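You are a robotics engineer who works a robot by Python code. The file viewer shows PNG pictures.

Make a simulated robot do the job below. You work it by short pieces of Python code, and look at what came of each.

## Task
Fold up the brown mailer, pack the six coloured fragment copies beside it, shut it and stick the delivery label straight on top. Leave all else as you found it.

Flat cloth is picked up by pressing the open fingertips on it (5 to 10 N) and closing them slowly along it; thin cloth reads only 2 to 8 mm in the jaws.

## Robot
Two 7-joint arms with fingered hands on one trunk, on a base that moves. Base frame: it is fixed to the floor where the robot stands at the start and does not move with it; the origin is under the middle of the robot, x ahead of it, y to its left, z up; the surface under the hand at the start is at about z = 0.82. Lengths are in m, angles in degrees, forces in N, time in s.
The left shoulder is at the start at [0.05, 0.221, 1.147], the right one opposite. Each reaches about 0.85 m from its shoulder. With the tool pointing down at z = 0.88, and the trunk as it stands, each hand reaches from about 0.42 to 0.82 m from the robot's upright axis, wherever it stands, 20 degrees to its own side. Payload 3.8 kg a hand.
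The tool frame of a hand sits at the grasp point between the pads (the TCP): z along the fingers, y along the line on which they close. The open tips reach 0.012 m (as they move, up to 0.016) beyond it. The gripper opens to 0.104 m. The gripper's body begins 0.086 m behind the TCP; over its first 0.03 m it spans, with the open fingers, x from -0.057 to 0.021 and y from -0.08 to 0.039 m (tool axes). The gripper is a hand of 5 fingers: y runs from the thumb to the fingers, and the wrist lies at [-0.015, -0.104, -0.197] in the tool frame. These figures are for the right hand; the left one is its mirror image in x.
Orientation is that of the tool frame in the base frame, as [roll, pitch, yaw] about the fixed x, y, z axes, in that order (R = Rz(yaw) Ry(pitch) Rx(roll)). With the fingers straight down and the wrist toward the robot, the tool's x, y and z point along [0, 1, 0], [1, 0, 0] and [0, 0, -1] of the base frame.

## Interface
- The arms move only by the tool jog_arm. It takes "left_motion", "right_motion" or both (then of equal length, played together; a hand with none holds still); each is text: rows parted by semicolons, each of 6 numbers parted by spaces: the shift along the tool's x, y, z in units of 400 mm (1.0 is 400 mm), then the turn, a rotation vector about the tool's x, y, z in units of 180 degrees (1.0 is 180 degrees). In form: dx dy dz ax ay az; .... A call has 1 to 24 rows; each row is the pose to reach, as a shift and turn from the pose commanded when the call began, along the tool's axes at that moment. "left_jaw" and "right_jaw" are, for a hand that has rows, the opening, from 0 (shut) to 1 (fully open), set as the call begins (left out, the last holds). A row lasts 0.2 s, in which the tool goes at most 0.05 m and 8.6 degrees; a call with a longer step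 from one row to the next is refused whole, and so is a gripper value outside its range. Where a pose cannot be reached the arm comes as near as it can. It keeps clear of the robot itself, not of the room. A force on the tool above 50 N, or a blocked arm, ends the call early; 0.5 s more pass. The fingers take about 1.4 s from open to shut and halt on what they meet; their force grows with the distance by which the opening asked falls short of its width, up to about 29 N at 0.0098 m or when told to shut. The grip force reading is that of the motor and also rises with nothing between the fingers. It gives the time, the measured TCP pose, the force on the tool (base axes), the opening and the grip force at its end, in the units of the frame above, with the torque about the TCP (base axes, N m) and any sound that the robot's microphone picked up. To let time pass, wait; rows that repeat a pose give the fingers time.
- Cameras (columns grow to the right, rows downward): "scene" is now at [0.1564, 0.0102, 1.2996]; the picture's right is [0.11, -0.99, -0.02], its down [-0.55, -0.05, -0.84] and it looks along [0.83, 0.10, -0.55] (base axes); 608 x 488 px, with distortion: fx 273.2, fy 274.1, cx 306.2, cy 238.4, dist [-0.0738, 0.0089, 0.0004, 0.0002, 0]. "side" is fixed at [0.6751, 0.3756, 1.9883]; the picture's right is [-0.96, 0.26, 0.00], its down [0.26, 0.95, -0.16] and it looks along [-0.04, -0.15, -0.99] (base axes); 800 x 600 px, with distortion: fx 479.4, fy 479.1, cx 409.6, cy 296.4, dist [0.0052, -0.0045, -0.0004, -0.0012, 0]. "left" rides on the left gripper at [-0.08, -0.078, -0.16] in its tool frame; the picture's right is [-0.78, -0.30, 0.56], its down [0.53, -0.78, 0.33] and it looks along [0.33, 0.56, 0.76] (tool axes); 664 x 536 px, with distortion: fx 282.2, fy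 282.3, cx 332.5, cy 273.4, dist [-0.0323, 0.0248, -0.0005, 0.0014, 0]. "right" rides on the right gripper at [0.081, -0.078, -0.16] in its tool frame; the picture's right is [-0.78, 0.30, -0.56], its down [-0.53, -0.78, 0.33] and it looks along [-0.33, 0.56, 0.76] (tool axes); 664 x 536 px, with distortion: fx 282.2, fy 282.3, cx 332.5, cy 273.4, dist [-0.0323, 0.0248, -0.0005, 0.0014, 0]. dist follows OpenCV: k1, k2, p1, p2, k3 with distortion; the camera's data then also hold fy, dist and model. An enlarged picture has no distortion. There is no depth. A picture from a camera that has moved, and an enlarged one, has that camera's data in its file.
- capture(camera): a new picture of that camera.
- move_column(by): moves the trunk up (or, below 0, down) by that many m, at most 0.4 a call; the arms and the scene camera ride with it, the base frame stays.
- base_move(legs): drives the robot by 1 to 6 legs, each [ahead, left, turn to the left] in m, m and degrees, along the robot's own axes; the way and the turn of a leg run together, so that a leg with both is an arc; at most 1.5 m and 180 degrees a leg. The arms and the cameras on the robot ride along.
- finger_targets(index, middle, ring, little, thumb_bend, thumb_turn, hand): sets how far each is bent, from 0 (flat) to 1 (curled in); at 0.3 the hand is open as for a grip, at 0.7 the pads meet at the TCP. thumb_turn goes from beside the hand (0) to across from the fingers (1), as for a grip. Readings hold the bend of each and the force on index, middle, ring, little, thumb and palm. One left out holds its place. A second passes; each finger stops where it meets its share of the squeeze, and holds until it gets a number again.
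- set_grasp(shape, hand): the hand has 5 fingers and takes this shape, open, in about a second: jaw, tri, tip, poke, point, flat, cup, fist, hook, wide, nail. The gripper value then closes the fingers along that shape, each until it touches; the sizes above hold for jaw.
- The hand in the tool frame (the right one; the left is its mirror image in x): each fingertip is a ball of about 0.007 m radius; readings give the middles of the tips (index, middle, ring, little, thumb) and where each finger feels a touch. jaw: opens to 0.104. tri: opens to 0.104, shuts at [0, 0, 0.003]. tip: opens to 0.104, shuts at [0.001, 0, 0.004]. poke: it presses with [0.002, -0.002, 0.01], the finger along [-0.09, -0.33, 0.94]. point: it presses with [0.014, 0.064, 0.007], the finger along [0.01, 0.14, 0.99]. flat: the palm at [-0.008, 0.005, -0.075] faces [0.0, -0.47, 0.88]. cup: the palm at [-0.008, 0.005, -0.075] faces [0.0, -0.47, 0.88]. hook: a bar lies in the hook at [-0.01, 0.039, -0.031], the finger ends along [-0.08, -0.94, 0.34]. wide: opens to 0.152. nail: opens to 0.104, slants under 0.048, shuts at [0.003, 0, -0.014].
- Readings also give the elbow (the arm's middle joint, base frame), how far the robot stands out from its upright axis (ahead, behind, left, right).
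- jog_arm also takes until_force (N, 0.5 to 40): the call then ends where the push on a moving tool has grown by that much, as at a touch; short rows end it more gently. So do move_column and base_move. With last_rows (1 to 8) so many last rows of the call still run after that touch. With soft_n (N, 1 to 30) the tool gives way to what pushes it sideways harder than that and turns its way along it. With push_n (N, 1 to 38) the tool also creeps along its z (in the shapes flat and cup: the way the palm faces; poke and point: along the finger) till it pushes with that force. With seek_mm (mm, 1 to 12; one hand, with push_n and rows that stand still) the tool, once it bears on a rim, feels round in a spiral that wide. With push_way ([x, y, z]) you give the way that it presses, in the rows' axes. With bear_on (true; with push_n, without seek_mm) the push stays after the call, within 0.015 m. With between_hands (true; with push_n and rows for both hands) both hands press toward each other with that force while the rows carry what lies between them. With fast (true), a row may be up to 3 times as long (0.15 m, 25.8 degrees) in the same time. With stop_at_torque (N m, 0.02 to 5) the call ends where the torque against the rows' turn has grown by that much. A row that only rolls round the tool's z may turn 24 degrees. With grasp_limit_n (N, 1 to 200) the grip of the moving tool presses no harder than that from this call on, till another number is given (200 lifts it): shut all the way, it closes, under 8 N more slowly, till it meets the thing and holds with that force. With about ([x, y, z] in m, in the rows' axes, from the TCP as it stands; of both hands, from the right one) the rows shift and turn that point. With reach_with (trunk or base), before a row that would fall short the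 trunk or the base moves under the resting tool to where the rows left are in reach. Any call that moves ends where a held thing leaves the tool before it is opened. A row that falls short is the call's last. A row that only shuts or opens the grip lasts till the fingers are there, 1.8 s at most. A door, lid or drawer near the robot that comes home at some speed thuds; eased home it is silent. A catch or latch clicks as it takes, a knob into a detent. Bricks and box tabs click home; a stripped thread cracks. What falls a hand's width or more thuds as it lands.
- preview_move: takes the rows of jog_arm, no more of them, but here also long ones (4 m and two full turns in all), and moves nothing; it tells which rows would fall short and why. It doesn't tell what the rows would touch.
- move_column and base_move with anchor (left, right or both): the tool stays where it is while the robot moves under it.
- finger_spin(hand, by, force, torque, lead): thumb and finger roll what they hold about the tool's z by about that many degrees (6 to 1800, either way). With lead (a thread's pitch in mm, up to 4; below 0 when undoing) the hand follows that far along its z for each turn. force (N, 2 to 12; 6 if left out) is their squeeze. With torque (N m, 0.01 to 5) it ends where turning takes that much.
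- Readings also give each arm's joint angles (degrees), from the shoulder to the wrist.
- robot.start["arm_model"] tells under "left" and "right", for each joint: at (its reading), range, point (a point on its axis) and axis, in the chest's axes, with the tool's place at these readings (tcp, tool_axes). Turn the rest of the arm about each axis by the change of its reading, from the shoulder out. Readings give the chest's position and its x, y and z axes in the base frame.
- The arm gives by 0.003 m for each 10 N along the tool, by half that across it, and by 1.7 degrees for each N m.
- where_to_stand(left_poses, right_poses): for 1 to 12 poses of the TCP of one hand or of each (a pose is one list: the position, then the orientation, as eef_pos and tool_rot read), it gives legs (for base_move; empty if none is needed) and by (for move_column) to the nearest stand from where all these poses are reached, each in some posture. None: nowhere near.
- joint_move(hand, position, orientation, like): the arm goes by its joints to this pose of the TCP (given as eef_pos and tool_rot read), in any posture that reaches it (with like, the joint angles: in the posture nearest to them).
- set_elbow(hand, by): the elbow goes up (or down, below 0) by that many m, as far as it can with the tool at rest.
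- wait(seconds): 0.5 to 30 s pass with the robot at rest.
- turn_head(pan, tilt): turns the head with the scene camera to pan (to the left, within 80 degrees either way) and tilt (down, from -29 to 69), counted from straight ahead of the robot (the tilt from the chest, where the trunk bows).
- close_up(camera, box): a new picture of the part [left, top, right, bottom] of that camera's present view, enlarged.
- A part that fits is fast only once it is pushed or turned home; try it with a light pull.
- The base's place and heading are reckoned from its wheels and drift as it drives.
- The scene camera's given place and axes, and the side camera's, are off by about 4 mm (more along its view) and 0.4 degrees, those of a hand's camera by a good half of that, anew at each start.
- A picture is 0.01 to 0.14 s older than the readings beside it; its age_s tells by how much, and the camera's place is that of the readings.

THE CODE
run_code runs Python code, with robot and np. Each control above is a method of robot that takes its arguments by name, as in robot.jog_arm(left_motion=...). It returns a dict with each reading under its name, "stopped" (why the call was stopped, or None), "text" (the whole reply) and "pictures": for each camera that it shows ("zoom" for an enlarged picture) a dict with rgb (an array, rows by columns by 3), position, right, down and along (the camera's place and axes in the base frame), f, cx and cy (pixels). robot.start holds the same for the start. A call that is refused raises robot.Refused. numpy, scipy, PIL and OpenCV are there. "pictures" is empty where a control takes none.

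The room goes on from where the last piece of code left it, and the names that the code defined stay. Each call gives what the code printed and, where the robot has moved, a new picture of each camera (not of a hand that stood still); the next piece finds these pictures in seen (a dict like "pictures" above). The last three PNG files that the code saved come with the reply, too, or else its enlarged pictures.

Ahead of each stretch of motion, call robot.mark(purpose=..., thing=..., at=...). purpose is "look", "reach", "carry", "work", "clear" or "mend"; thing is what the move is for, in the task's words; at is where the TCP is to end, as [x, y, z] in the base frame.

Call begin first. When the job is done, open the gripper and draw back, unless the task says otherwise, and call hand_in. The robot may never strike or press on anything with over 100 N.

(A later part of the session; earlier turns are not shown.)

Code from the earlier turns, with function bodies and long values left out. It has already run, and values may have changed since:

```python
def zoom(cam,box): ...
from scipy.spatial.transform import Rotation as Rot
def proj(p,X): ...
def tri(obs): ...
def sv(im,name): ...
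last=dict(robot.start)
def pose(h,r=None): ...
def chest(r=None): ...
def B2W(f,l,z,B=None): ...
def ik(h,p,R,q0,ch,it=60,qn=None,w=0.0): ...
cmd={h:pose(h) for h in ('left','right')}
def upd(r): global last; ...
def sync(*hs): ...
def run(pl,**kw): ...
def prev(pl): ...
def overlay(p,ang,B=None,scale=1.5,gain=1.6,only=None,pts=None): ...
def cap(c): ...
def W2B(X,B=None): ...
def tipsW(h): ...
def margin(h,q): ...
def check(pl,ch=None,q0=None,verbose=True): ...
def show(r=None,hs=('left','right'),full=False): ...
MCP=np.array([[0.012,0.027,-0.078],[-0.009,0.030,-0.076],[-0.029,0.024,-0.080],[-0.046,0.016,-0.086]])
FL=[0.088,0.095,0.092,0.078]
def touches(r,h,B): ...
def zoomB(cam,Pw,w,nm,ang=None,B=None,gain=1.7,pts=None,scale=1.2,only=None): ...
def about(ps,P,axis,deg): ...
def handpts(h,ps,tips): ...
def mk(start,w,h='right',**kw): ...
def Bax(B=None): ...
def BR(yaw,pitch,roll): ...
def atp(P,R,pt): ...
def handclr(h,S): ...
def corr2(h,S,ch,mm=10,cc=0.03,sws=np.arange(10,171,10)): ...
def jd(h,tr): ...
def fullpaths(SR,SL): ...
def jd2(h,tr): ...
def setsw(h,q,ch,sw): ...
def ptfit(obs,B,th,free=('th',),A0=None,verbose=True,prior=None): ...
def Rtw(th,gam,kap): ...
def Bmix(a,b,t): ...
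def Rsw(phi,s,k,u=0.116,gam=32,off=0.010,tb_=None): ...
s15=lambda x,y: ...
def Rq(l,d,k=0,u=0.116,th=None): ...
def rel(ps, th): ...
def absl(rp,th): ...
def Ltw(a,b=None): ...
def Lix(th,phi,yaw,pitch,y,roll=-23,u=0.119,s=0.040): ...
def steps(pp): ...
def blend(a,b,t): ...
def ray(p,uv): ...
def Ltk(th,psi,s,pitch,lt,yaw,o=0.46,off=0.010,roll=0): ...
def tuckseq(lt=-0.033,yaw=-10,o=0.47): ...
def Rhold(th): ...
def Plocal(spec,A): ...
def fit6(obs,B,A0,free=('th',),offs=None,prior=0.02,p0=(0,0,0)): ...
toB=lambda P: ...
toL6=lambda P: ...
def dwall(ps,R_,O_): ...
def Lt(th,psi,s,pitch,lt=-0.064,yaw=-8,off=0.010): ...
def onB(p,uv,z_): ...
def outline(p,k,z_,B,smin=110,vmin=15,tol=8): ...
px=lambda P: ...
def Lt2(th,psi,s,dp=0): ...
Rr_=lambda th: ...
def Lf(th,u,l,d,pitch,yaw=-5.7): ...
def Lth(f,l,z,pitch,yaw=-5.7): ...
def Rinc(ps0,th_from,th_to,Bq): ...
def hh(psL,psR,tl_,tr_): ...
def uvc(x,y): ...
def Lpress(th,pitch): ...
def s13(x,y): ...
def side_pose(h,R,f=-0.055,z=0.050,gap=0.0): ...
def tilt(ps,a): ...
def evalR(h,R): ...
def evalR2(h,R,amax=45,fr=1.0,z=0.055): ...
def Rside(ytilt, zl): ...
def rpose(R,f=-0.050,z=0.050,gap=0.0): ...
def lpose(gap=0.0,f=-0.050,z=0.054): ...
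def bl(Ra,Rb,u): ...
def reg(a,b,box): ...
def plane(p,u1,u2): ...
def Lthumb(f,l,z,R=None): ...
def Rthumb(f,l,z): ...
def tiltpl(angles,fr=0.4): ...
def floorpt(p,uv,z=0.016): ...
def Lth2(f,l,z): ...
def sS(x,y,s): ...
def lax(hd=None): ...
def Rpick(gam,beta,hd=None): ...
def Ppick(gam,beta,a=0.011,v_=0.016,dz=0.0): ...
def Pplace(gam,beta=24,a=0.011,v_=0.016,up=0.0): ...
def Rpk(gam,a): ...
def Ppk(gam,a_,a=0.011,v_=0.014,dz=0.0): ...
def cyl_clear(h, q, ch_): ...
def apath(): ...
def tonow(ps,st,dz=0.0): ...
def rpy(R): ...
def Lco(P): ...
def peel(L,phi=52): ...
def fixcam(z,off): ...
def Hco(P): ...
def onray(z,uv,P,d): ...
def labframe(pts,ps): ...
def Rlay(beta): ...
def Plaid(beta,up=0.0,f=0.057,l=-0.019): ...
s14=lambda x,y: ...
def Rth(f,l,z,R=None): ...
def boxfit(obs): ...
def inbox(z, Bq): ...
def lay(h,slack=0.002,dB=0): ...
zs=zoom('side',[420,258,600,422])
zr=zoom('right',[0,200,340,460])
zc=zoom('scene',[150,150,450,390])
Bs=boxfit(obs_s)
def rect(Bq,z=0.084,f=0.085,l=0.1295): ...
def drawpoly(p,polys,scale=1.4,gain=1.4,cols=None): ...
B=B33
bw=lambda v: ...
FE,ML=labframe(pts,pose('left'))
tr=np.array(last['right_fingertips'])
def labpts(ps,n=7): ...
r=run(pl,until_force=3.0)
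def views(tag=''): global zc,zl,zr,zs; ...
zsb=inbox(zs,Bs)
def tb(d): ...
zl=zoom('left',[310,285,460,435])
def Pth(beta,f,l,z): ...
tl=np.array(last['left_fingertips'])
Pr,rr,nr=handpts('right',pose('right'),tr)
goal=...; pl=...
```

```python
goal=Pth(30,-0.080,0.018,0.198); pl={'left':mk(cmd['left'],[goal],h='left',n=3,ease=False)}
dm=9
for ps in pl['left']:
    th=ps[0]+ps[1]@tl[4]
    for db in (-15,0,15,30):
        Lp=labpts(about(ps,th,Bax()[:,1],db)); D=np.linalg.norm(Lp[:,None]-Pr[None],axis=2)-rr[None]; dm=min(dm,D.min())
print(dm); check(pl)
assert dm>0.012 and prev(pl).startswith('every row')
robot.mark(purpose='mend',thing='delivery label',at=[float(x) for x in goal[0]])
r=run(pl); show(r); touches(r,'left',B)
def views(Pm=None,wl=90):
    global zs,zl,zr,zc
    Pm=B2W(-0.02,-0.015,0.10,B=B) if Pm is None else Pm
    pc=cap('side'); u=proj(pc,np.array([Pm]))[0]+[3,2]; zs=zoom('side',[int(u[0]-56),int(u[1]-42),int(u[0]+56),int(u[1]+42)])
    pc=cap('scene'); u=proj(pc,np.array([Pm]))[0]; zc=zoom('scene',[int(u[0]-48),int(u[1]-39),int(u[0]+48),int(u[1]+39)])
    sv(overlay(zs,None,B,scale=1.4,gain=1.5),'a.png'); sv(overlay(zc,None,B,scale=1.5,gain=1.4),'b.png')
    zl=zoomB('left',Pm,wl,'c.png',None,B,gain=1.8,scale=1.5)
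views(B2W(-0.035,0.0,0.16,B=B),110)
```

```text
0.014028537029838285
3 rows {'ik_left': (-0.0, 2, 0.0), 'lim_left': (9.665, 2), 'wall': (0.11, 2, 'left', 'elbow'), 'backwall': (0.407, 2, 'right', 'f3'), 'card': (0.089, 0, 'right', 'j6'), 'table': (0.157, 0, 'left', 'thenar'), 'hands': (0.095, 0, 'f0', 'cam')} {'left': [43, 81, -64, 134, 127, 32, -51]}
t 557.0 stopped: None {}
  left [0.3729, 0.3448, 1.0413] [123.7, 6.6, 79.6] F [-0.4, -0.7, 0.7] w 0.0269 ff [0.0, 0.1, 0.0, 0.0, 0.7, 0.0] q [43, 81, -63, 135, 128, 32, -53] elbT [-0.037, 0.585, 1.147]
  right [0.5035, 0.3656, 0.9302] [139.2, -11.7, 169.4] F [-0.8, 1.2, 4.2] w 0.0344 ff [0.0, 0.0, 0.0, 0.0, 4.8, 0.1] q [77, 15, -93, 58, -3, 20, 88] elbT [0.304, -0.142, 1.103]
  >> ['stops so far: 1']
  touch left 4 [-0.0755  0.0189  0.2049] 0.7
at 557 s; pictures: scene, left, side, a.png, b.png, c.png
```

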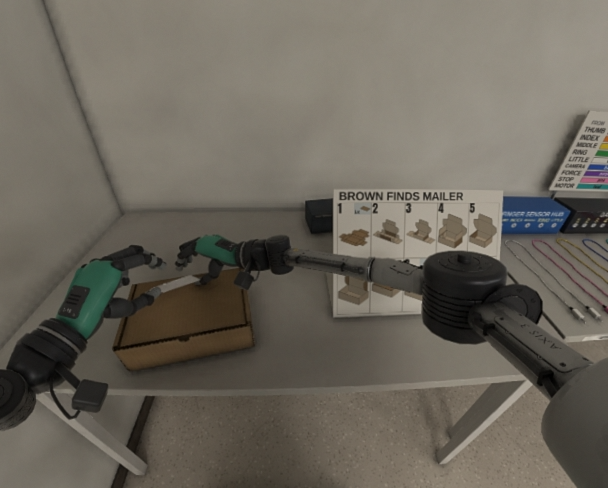

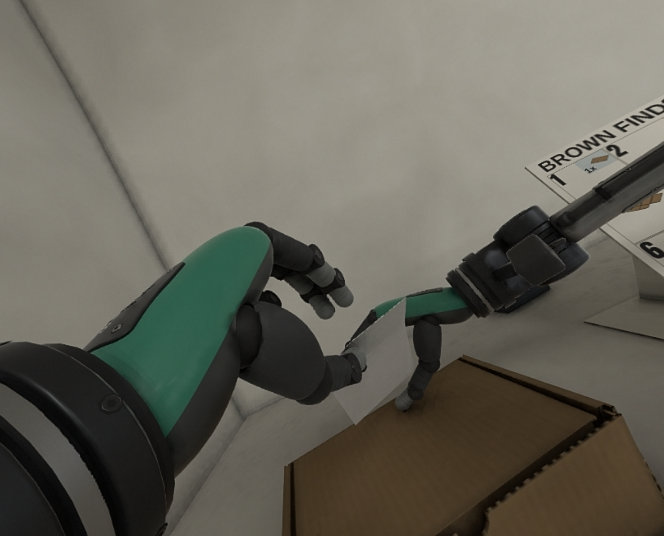

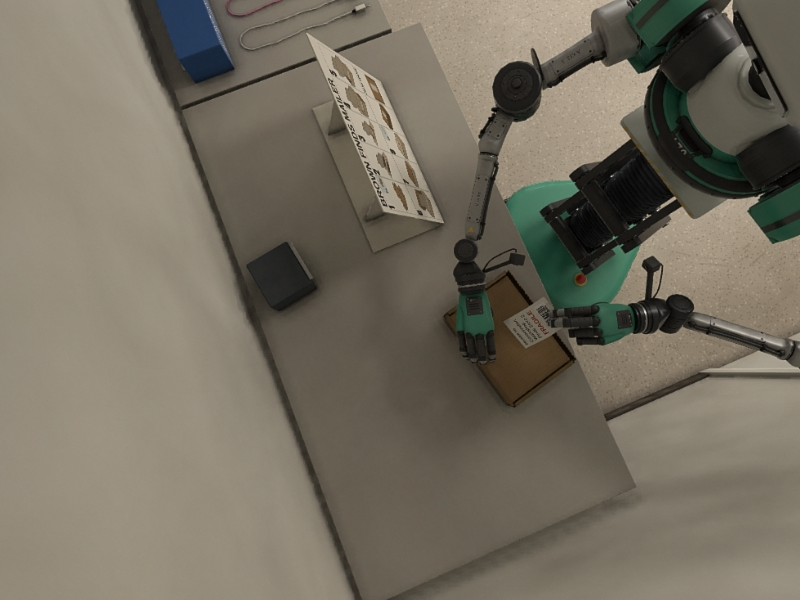

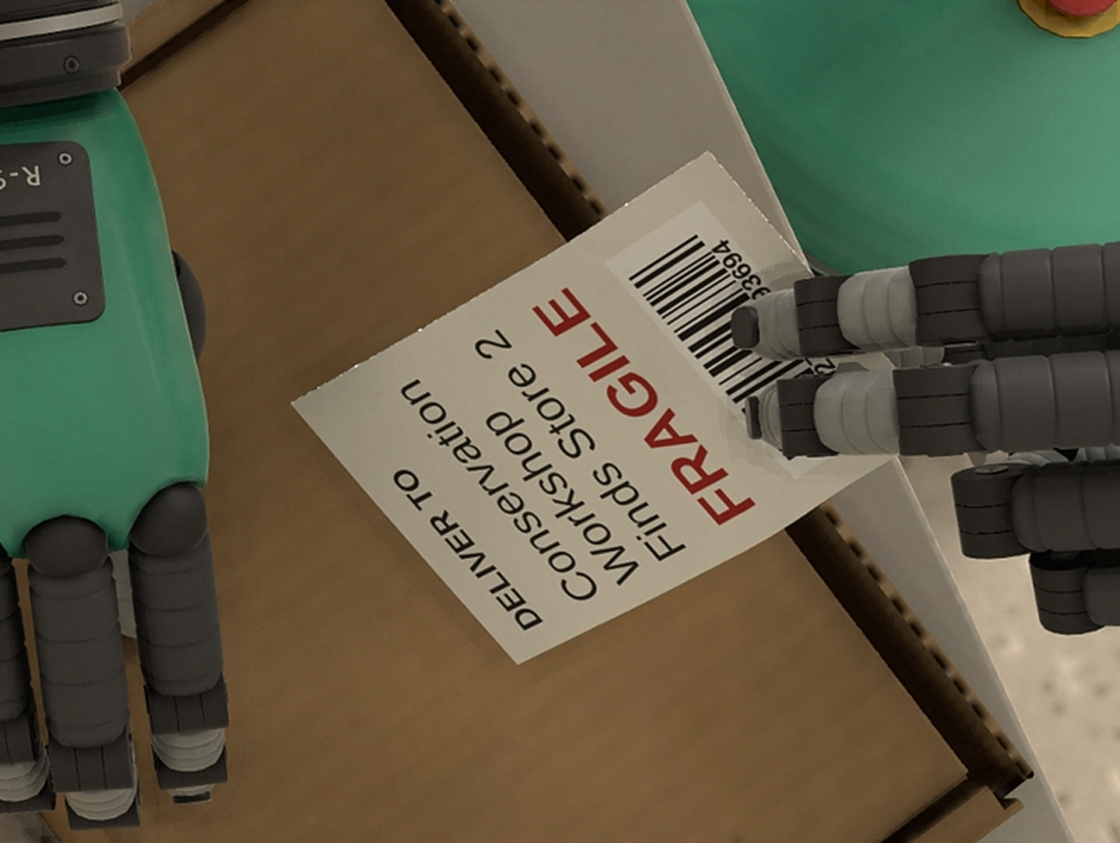

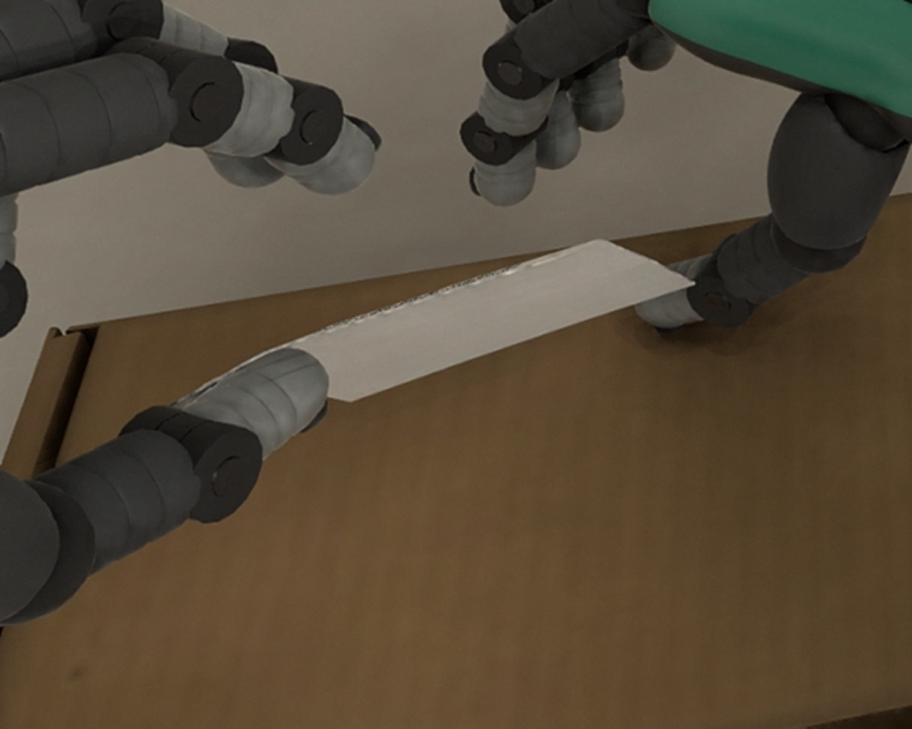

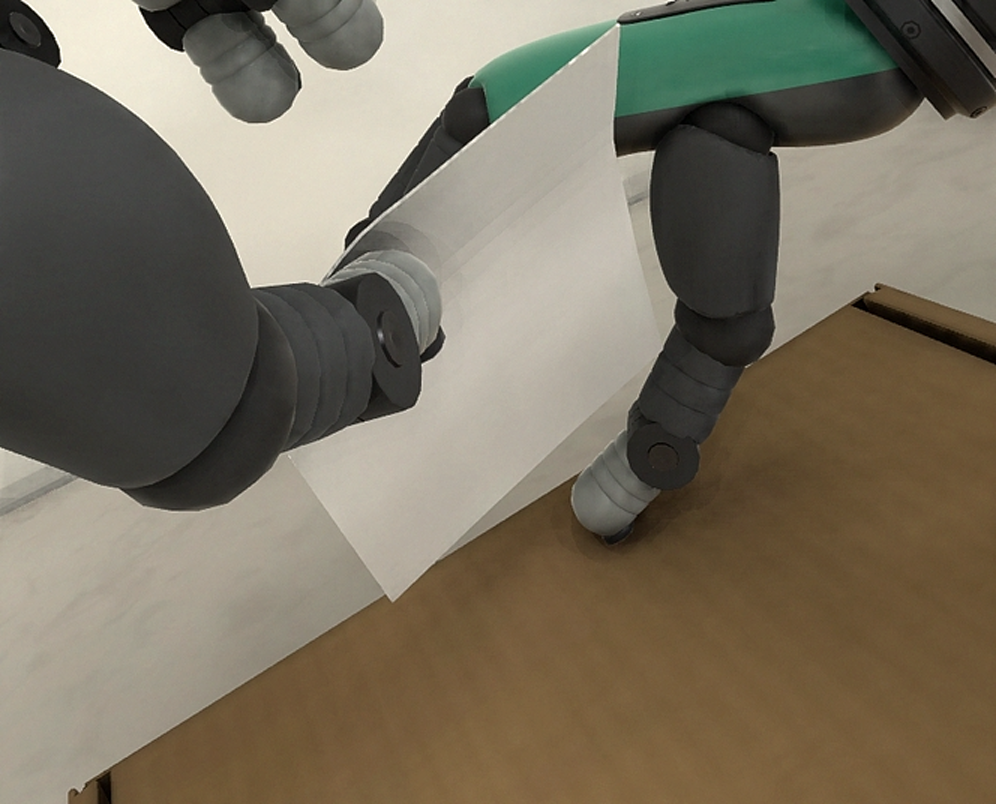

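```python
zsb=inbox(zs,Bs)
pts=tb(dict(farL=[(zsb,s14(519,664)),(zl,s15(391,601))],farLc=[(zc,s15(352,401)),(zl,s15(391,601))],farLsc=[(zc,s15(352,401)),(zsb,s14(519,664))],
 farR=[(zsb,s14(291,404)),(zl,s15(661,345))],farRc=[(zc,s15(695,284)),(zl,s15(661,345))],farRsc=[(zc,s15(695,284)),(zsb,s14(291,404))],
 nearR=[(zsb,s14(710,152)),(zl,s15(617,24))],nearRc=[(zc,s15(602,239)),(zl,s15(617,24))]))
print(np.linalg.norm(pts['farL']-pts['farR']),np.linalg.norm(pts['nearR']-pts['farR']))
print(np.round([W2B(p,B)*1000 for p in tipsW('left')]))
zr=zoomB('right',B2W(-0.02,0,0.16,B=B),170,'a.png',None,B,gain=1.8,scale=1.5,pts=np.array([pts[k] for k in ('farL','farR','nearR')]))
```

```text
farL [ -3.2  34.6 124.5] [0.0005, 0.0005]
farLc [ -8.4  34.7 127.8] [0.001, 0.001]
farLsc [ -3.6  36.2 124.3] [0.001, 0.001]
farR [  5.1 -40.3 136.2] [0.0014, 0.0014]
farRc [ -3.  -38.5 141. ] [0.0015, 0.0015]
farRsc [  5.  -37.5 135.6] [0.0015, 0.0015]
nearR [-76.8 -34.6 217.5] [0.0017, 0.0017]
nearRc [-68.5 -39.8 215.6] [0.0004, 0.0004]
0.07634979586479566 0.1155421901489631
[[-59.   2. 237.]
 [-52.  17. 235.]
 [-99.  62. 243.]
 [-99.  75. 245.]
 [-79.  16. 201.]]
at 557 s; pictures: a.png
```

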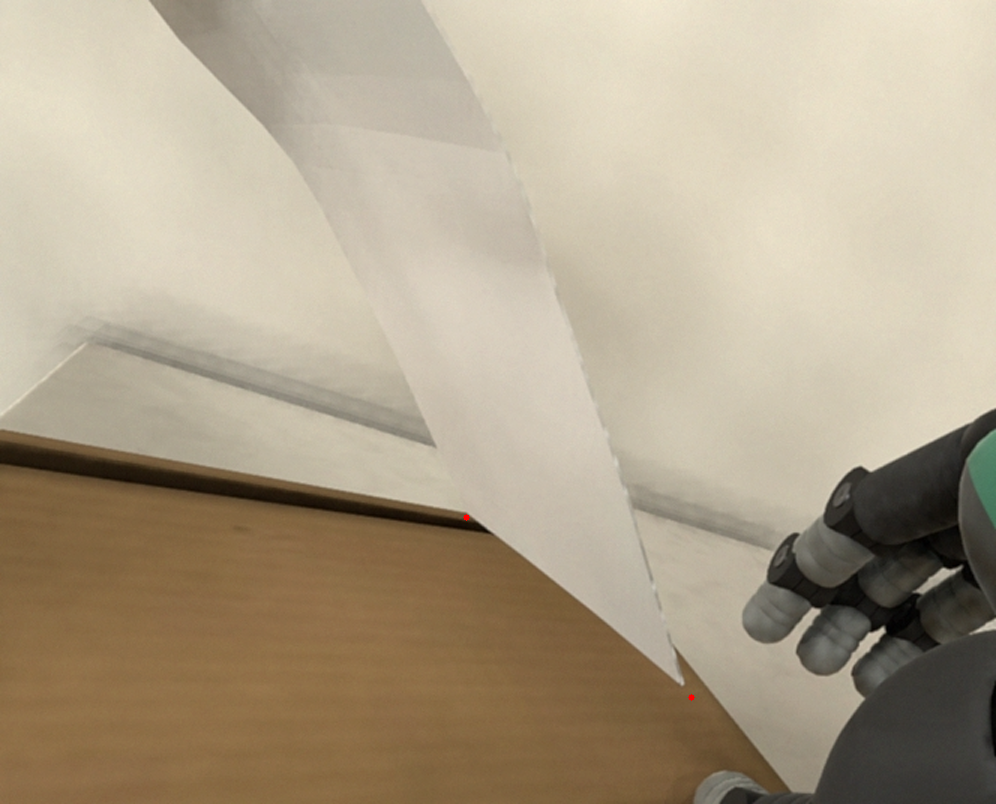

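```python
pts=tb(dict(farL=[(zsb,s14(519,664)),(zl,s15(391,601)),(zr,s15(474,517))],farLh=[(zl,s15(391,601)),(zr,s15(474,517))],
 farR=[(zsb,s14(291,404)),(zl,s15(661,345)),(zr,s15(683,685))],farRh=[(zl,s15(661,345)),(zr,s15(683,685))],farRsr=[(zsb,s14(291,404)),(zr,s15(683,685))],
 nearR=[(zsb,s14(710,152)),(zl,s15(617,24)),(zc,s15(602,239))]))
FE1,ML1=FE.copy(),ML.copy()
FE,ML=labframe(pts,pose('left'))
p,R=pose('left'); Ab=Bax().T@R@ML
print('axes in box',np.round(Ab.T,3)); print('slope',np.degrees(np.arcsin(-Ab[2,0])))
print('thumb in label frame',np.round(ML.T@(tl[4]-FE)*1000,1))
print('rel rot',np.round(np.degrees(Rot.from_matrix(ML1.T@ML).as_rotvec()),1))
for beta in (30,35,40,45):
    ps=Plaid(beta,0.0,0.058,-0.019); q,ep,er,_=ik('left',ps[0],ps[1],np.array(last['left_joint angles'],float),chest())
    print(beta,'thumb',np.round(W2B(ps[0]+ps[1]@tl[4],B)*1000),np.round(q).astype(int),round(margin('left',q),1),np.round(rpy(ps[1])))
```

```text
farL [ -2.6  34.5 124.7] [0.0009, 0.0007, 0.0009]
farLh [ -2.   34.2 124.5] [0.0006, 0.0006]
farR [  4.4 -39.8 136.8] [0.0014, 0.0018, 0.0011]
farRh [  1.9 -40.8 138.1] [0.0005, 0.0005]
farRsr [  5.  -38.5 136.5] [0.0007, 0.0007]
nearR [-74.4 -37.1 218.3] [0.0043, 0.0012, 0.0044]
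axes in box [[ 0.698 -0.051 -0.714]
 [-0.092  0.983 -0.16 ]
 [ 0.71   0.177  0.681]]
slope 45.5720407410405
thumb in label frame [-105.6   15.2   -6.3]
rel rot [-10.9  16.2  -1.8]
30 thumb [-37.  -4. 131.] [ 38  65 -67 115  90  34 -42] 28.6 [115. -10.  76.]
35 thumb [-32.  -4. 139.] [ 40  66 -66 117 100  28 -47] 26.7 [119.  -7.  75.]
40 thumb [-27.  -4. 147.] [ 42  67 -64 118 113  23 -55] 25.7 [124.  -5.  75.]
45 thumb [-21.  -4. 154.] [ 46  67 -65 119 130  20 -65] 25.5 [128.  -2.  75.]
at 557 s; pictures: none, as the robot has not moved
```

```python
print(np.round(MCP,3),FL)
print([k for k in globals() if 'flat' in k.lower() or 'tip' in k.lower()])
trp=np.array([[0.011,0.086,-0.003],[-0.011,0.087,-0.002],[-0.031,0.085,-0.007],[-0.05,0.082,-0.028],[0.045,0.005,-0.03]])
def Pfin(f,l,z,R,tips=None): return atp(B2W(f,l,z,B=B),R,(trp if tips is None else tips)[1])
low=Pth(22,-0.043,-0.004,0.104)
for yaw,pitch,roll in [(62,25,0),(62,15,0),(55,20,0),(70,20,0),(20,20,0),(10,20,0)]:
    R=BR(yaw,pitch,roll); ps=Pfin(0.026,-0.010,0.091,R)
    pl={'right':mk(cmd['right'],[(ps[0]+[0,0,0.04],R),ps],h='right')}
    print((yaw,pitch,roll),hh(low,ps,tl,trp),np.round([W2B(ps[0]+R@t,B)*1000 for t in trp]).tolist()); check(pl)
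```

```text
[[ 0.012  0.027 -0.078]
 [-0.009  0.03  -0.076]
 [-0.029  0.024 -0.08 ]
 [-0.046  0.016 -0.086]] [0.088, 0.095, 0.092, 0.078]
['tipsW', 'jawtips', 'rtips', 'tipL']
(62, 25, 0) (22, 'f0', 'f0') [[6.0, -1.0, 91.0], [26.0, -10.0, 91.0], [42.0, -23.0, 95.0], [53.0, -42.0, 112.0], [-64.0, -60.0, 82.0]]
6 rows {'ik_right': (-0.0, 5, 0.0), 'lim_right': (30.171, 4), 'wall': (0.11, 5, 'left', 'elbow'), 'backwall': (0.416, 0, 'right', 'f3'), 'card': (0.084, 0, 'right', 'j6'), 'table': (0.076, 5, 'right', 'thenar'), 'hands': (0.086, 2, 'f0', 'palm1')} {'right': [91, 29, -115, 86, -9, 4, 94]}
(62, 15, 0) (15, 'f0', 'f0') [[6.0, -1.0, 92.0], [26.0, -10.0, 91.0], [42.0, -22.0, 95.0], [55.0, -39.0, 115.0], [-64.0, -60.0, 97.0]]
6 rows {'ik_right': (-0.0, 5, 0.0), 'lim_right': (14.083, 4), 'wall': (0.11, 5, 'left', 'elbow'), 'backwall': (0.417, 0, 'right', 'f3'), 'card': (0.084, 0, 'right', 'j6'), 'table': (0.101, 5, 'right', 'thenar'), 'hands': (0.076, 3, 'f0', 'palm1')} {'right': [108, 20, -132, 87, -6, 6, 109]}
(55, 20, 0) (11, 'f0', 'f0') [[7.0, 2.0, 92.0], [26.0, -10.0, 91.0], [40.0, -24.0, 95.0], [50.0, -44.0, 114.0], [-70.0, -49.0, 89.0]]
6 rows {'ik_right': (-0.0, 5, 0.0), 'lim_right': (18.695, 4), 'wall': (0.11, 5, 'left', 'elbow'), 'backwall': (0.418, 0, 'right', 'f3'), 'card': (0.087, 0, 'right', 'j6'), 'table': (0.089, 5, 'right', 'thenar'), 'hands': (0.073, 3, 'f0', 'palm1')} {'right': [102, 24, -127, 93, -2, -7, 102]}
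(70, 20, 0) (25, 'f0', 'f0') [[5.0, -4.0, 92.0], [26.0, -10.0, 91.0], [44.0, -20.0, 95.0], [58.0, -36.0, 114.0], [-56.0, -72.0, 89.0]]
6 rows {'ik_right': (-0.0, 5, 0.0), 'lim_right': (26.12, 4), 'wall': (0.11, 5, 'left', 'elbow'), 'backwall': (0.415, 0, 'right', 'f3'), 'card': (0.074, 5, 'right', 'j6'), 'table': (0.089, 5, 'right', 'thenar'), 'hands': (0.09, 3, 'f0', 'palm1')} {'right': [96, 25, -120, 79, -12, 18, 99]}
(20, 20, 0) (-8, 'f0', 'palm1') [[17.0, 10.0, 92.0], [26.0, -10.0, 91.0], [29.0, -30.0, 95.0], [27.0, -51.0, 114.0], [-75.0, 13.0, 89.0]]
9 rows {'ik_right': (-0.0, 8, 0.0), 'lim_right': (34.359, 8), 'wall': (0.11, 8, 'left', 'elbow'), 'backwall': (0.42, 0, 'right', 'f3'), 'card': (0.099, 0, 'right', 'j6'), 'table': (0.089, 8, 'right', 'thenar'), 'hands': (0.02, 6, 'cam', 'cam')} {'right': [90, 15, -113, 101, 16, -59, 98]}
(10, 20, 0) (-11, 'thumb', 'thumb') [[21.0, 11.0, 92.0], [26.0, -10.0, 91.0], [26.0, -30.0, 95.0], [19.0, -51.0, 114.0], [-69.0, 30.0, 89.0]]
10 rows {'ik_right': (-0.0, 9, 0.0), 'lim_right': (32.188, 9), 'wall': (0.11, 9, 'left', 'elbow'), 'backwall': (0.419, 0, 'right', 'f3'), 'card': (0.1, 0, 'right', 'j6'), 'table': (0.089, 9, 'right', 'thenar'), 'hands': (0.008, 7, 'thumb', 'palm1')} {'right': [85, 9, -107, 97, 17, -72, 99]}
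at 557 s; pictures: none, as the robot has not moved
```

```python
sync('right')
trp=np.array([[0.010,0.078,0.0],[-0.011,0.079,0.001],[-0.030,0.078,-0.004],[-0.048,0.074,-0.024],[0.045,0.03,-0.055]])
Rpad=BR(62,24,0)
pre=Pfin(0.034,-0.060,0.135,Rpad)
p0,R0=cmd['right']
w1=(p0+Bax()@np.array([0.004,-0.022,0.022]),bl(R0,Rpad,0.15))
w2=(B2W(0.040,-0.085,0.160,B=B),bl(R0,Rpad,0.6))
plR=mk(cmd['right'],[w1,w2,pre],h='right',n=9)
hov=Plaid(32,0.013,0.058,-0.019)
pL0,RL0=cmd['left']
wl=(pL0+Bax()@np.array([-0.004,0.0,-0.010]),bl(RL0,hov[1],0.5))
plL=mk(cmd['left'],[wl,hov],h='left',n=8)
plL=[cmd['left']]*3+plL; plR=plR+[plR[-1]]*2
pl={'left':plL,'right':plR}
for a,b in zip(plL,plR):
    Pr,rr,nr=handpts('right',b,tr); Lp=labpts(a); D=np.linalg.norm(Lp[:,None]-Pr[None],axis=2)-rr[None]
    Pb=np.array([W2B(p,B) for p in Pr]); 
    print(round(D.min()*1000),nr[np.unravel_index(D.argmin(),D.shape)[1]],hh(a,b,tl,tr),np.round(W2B(b[0],B)*1000),'lowR',round((Pb[:,2]-rr).min()*1000),'lowLab',round(min(W2B(p,B)[2] for p in Lp)*1000))
Pr,rr,nr=handpts('right',pre,trp); Lp=labpts(hov); print('after reshape',(np.linalg.norm(Lp[:,None]-Pr[None],axis=2)-rr[None]).min(),hh(hov,pre,tl,trp))
print(steps([cmd['right']]+plR)); check(pl); print(prev(pl)[:80])
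```

```text
32 thenar (107, 'f0', 'palm1') [ 65. -15. 119.] lowR 92 lowLab 123
43 thumb (110, 'f0', 'palm1') [ 65. -32. 134.] lowR 108 lowLab 123
44 thumb (111, 'f0', 'palm1') [ 58. -50. 146.] lowR 122 lowLab 123
52 thumb (113, 'f0', 'f0') [ 49. -70. 156.] lowR 132 lowLab 124
54 f0 (115, 'f0', 'f0') [ 37. -89. 160.] lowR 136 lowLab 125
51 f0 (113, 'f0', 'f0') [  23. -104.  149.] lowR 127 lowLab 124
49 f0 (107, 'f0', 'f0') [   9. -112.  133.] lowR 111 lowLab 121
43 f0 (95, 'f0', 'f0') [  -4. -117.  114.] lowR 93 lowLab 114
39 f0 (84, 'f0', 'f0') [ -10. -119.  104.] lowR 83 lowLab 107
32 f0 (70, 'f0', 'f0') [ -10. -119.  104.] lowR 83 lowLab 100
29 f0 (63, 'f0', 'f0') [ -10. -119.  104.] lowR 83 lowLab 97
after reshape 0.004227729285767695 (48, 'f0', 'f0')
[(0.012, 1.1), (0.023, 2.5), (0.023, 3.0), (0.023, 2.9), (0.023, 3.5), (0.023, 2.8), (0.023, 2.2), (0.023, 1.8), (0.012, 0.8), (0.0, 0.0), (0.0, 0.0)]
11 rows {'ik_left': (-0.0, 10, 0.0), 'lim_left': (9.651, 2), 'ik_right': (-0.0, 10, 0.0), 'lim_right': (27.035, 8), 'wall': (0.11, 4, 'left', 'elbow'), 'backwall': (0.399, 1, 'right', 'f3'), 'card': (0.073, 2, 'right', 'j6'), 'table': (0.122, 10, 'left', 'j6'), 'hands': (0.064, 10, 'f0', 'f0')} {'left': [41, 67, -67, 118, 96, 31, -46], 'right': [101, 35, -120, 91, -11, 10, 101]}
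every row is in reach
left fingertips at the last pose, as now bent (base frame)
at 557 s; pictures: scene, side
```

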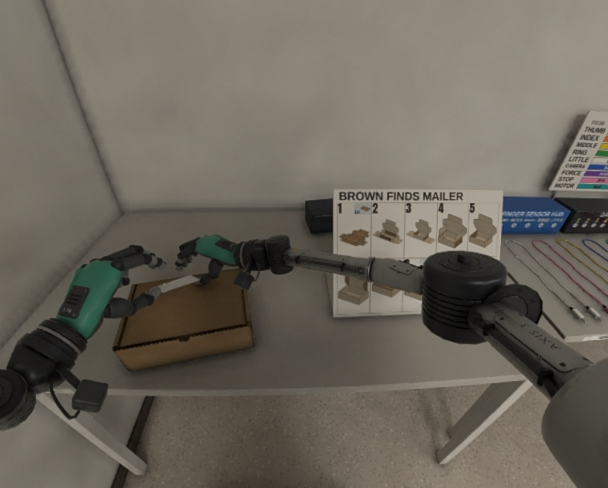

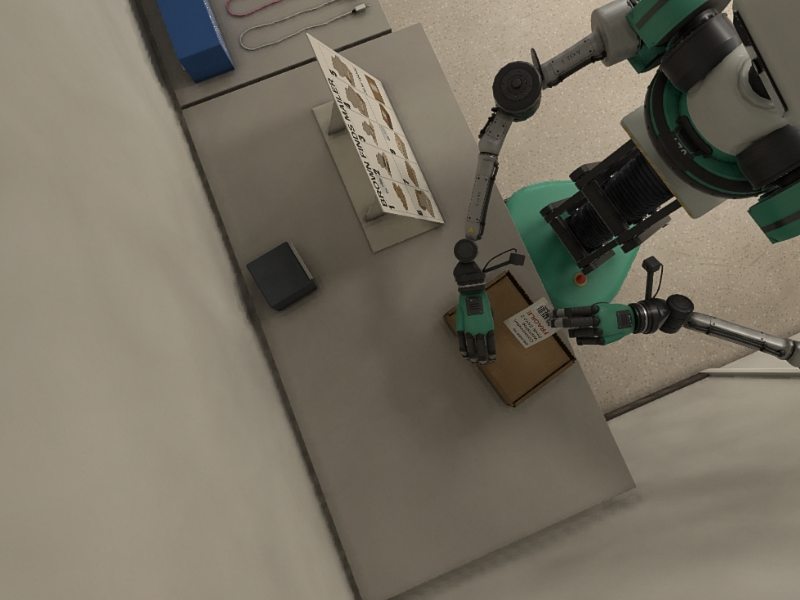

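```python
pre=Pfin(0.034,-0.085,0.168,BR(62,29,2))
w1=(p0+Bax()@np.array([0.003,-0.022,0.020]),bl(R0,pre[1],0.15))
w2=(B2W(0.034,-0.085,0.146,B=B),bl(R0,pre[1],0.6))
plR=mk(cmd['right'],[w1,w2,pre],h='right',n=8)
plL=mk(cmd['left'],[wl,hov],h='left',n=8)
plL=[cmd['left']]*2+plL; plR=plR+[plR[-1]]*2
pl={'left':plL,'right':plR}
dm=9; lo=9
for a,b in zip(plL,plR):
    Pr,rr,nr=handpts('right',b,tr); Lp=labpts(a); D=np.linalg.norm(Lp[:,None]-Pr[None],axis=2)-rr[None]
    dm=min(dm,D.min()); lo=min(lo,(np.array([W2B(p,B) for p in Pr])[:,2]-rr).min())
Pr,rr,nr=handpts('right',pre,trp); Lp=labpts(hov); d2=(np.linalg.norm(Lp[:,None]-Pr[None],axis=2)-rr[None]).min()
print(dm,lo,d2,np.round(W2B(pre[0],B)*1000)); check(pl)
assert dm>0.025 and d2>0.03 and prev(pl).startswith('every row')
robot.mark(purpose='mend',thing='delivery label',at=[float(x) for x in hov[0]])
r=run(pl); show(r)
views(B2W(0.0,-0.019,0.11,B=B),110)
```

```text
0.03273423618203443 0.09264576456194251 0.03588385663748807 [ -10. -141.  131.]
10 rows {'ik_left': (-0.0, 9, 0.0), 'lim_left': (9.651, 1), 'ik_right': (-0.0, 9, 0.0), 'lim_right': (33.346, 9), 'wall': (0.11, 3, 'left', 'elbow'), 'backwall': (0.4, 1, 'right', 'f3'), 'card': (0.069, 2, 'right', 'j6'), 'table': (0.122, 9, 'left', 'j6'), 'hands': (0.082, 9, 'f0', 'f0')} {'left': [41, 67, -67, 118, 96, 31, -46], 'right': [98, 42, -114, 93, -10, 14, 98]}
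t 560.5 stopped: None {}
  left [0.4168, 0.3336, 0.9912] [117.0, -9.2, 75.6] F [0.4, -0.9, -0.7] w 0.027 ff [0.1, 0.0, 0.0, 0.0, 0.7, 0.0] q [43, 68, -69, 118, 97, 32, -46] elbT [0.008, 0.565, 1.093]
  right [0.4805, 0.2167, 0.9485] [151.0, -2.0, 170.5] F [-0.4, 0.8, 0.1] w 0.0345 ff [0.1, 0.0, 0.1, 0.0, 0.1, 0.0] q [98, 42, -114, 92, -10, 14, 97] elbT [0.288, -0.276, 1.193]
  >> ['stops so far: 1']
at 561 s; pictures: scene, right, left, side, a.png, b.png, c.png
```

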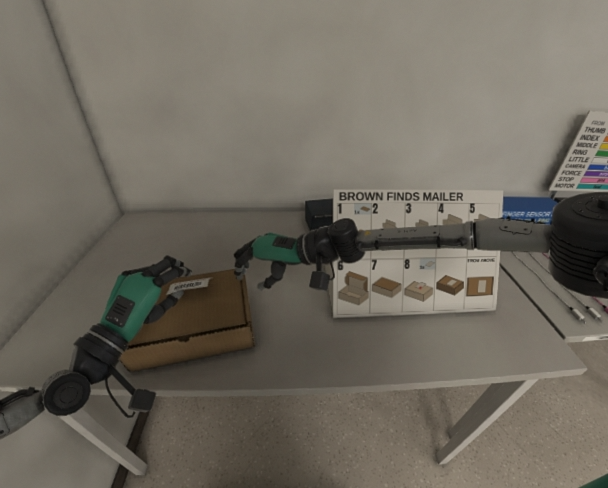

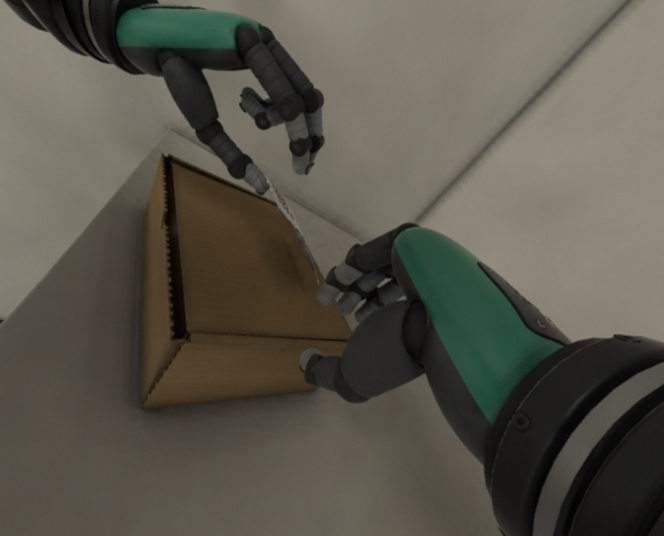

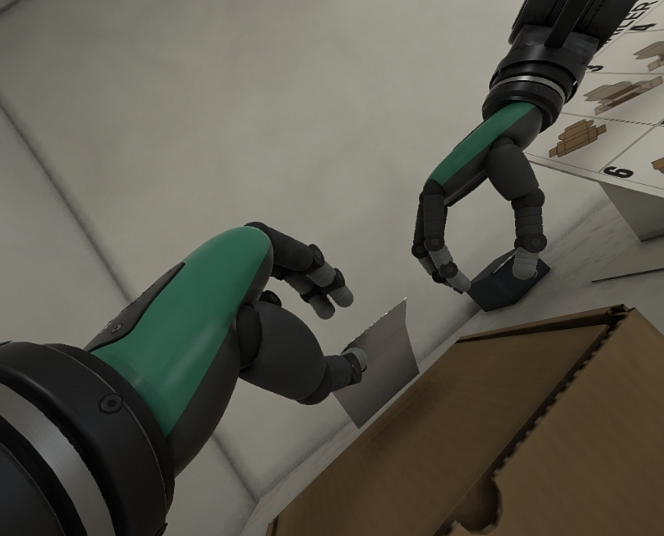

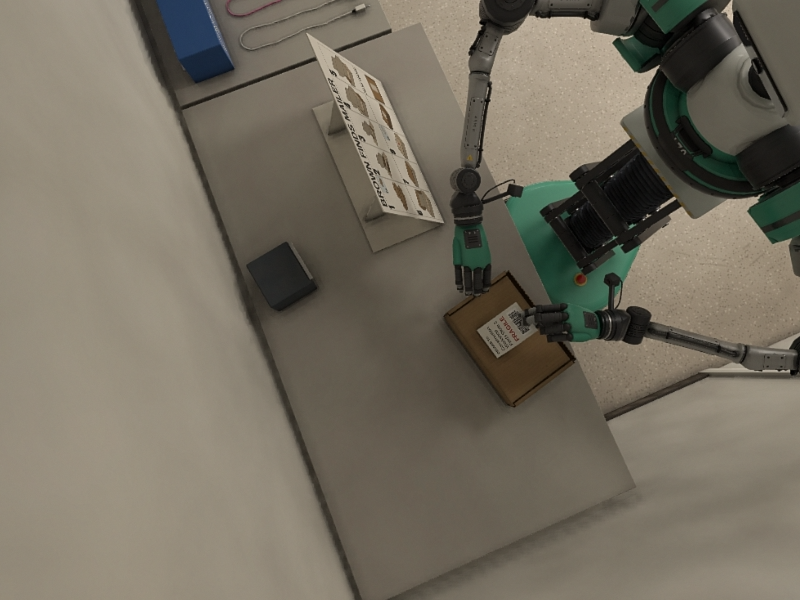

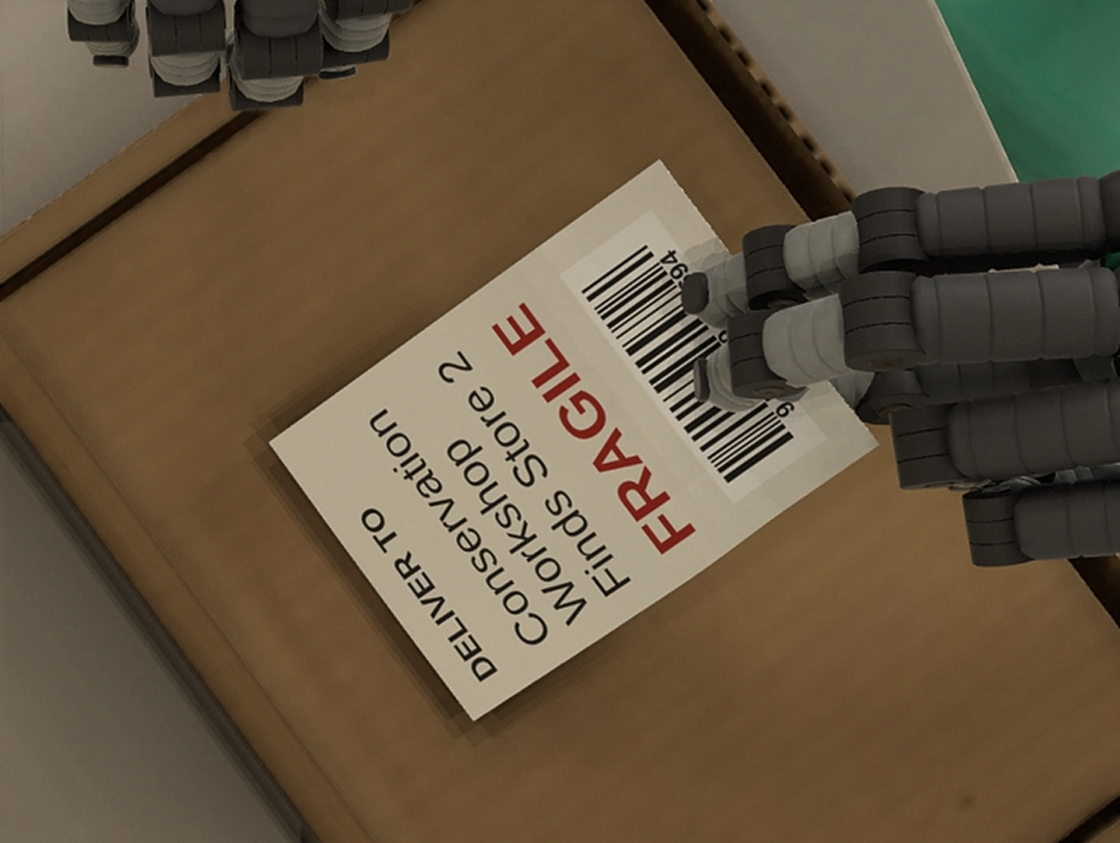

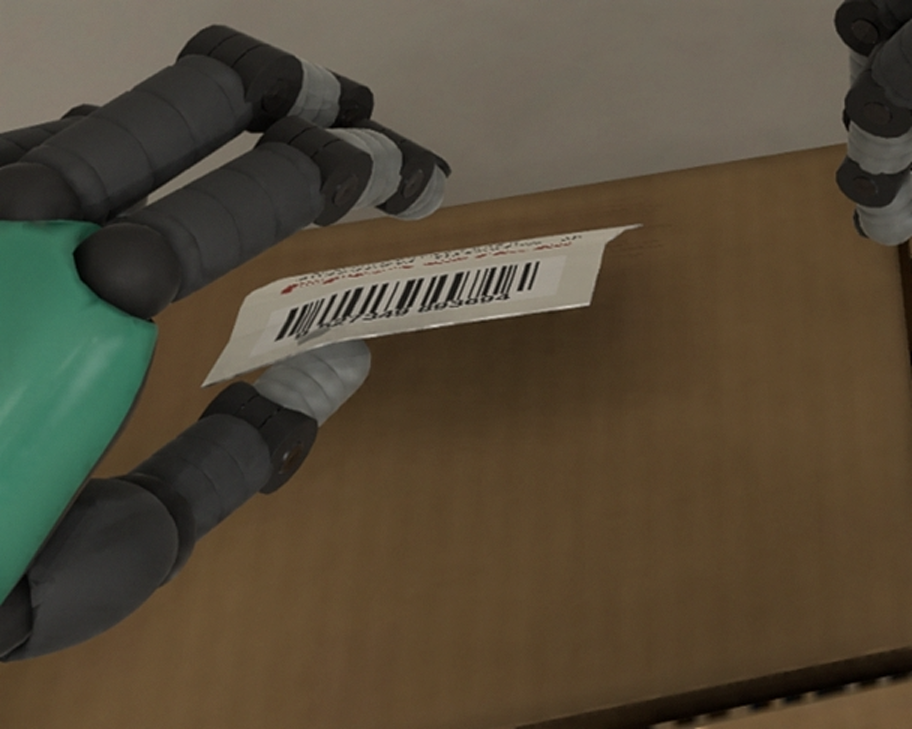

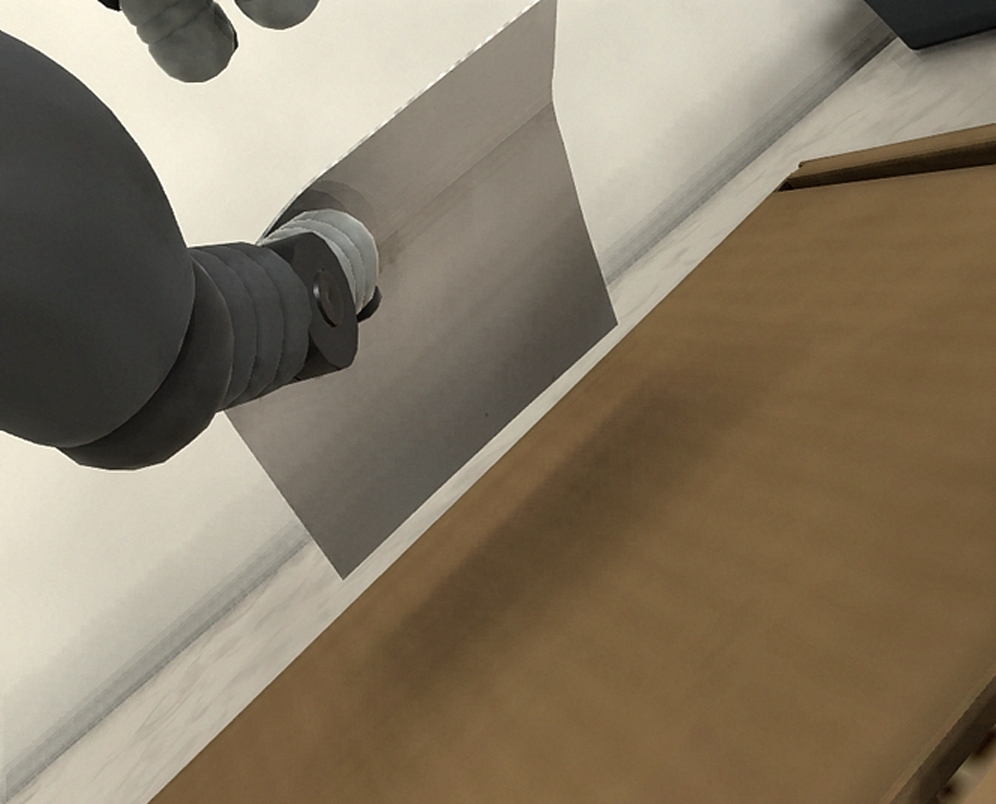

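```python
zsb=inbox(zs,Bs)
pts=tb(dict(farL=[(zsb,s14(474,721)),(zl,s15(343,580))],farR=[(zsb,s14(269,443)),(zl,s15(617,324))],farRc=[(zc,s15(642,225)),(zl,s15(617,324))],
  nearR=[(zsb,s14(660,160)),(zc,s15(590,305))],nearL=[(zsb,s14(878,445)),(zc,s15(202,386))]))
print(np.round([W2B(p,B)*1000 for p in tipsW('left')]))
robot.mark(purpose='reach',thing='delivery label',at=[float(x) for x in pose('right')[0]])
r=upd(robot.finger_targets(hand='right',index=0.2,middle=0.2,ring=0.2,little=0.2,thumb_bend=0.0,thumb_turn=0.0)); show(r)
trp=np.array(last['right_fingertips']); print(trp,last['right_bend'])
print(np.round([W2B(p,B)*1000 for p in tipsW('right')]))
zl=zoom('left',[370,110,600,340]); sv(overlay(zl,None,B,scale=1.5,gain=1.8),'a.png')
```

```text
farL [53.1 19.  94.9] [0.0006, 0.0006]
farR [ 52.9 -57.1  93.4] [0.0006, 0.0006]
farRc [ 50.3 -54.7  95.7] [0.0027, 0.0027]
nearR [-40.2 -56.5 159. ] [0.0008, 0.0008]
nearL [-41.8  18.3 154.9] [0.0003, 0.0003]
[[-25. -26. 186.]
 [-17. -12. 188.]
 [-62.  36. 193.]
 [-63.  48. 198.]
 [-35.  -4. 150.]]
t 561.8 stopped: None {}
  left [0.4168, 0.3337, 0.991] [117.0, -9.2, 75.5] F [-0.2, 0.0, -0.5] w 0.0271 ff [0.0, 0.1, 0.1, 0.0, 0.7, 0.0] q [43, 68, -69, 118, 97, 32, -46] elbT [0.008, 0.565, 1.093]
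  right [0.4805, 0.2167, 0.9484] [151.0, -2.0, 170.5] F [-0.6, 0.6, 0.3] w 0.1252 ff [0.1, 0.0, 0.0, 0.1, 0.0, 0.0] q [98, 42, -114, 92, -10, 14, 97] elbT [0.288, -0.276, 1.193]
  >> ['stops so far: 1']
[[ 0.0069  0.061   0.0017]
 [-0.0112  0.0622  0.0035]
 [-0.028   0.0619 -0.0033]
 [-0.0451  0.0582 -0.0205]
 [ 0.0263 -0.077  -0.0086]] [0.3, 0.28, 0.29, 0.31, 0.09, 0.8]
[[  13.  -91.  157.]
 [  30.  -98.  155.]
 [  43. -109.  160.]
 [  53. -127.  173.]
 [ -65. -192.  100.]]
at 562 s; pictures: scene, right, side, a.png
```

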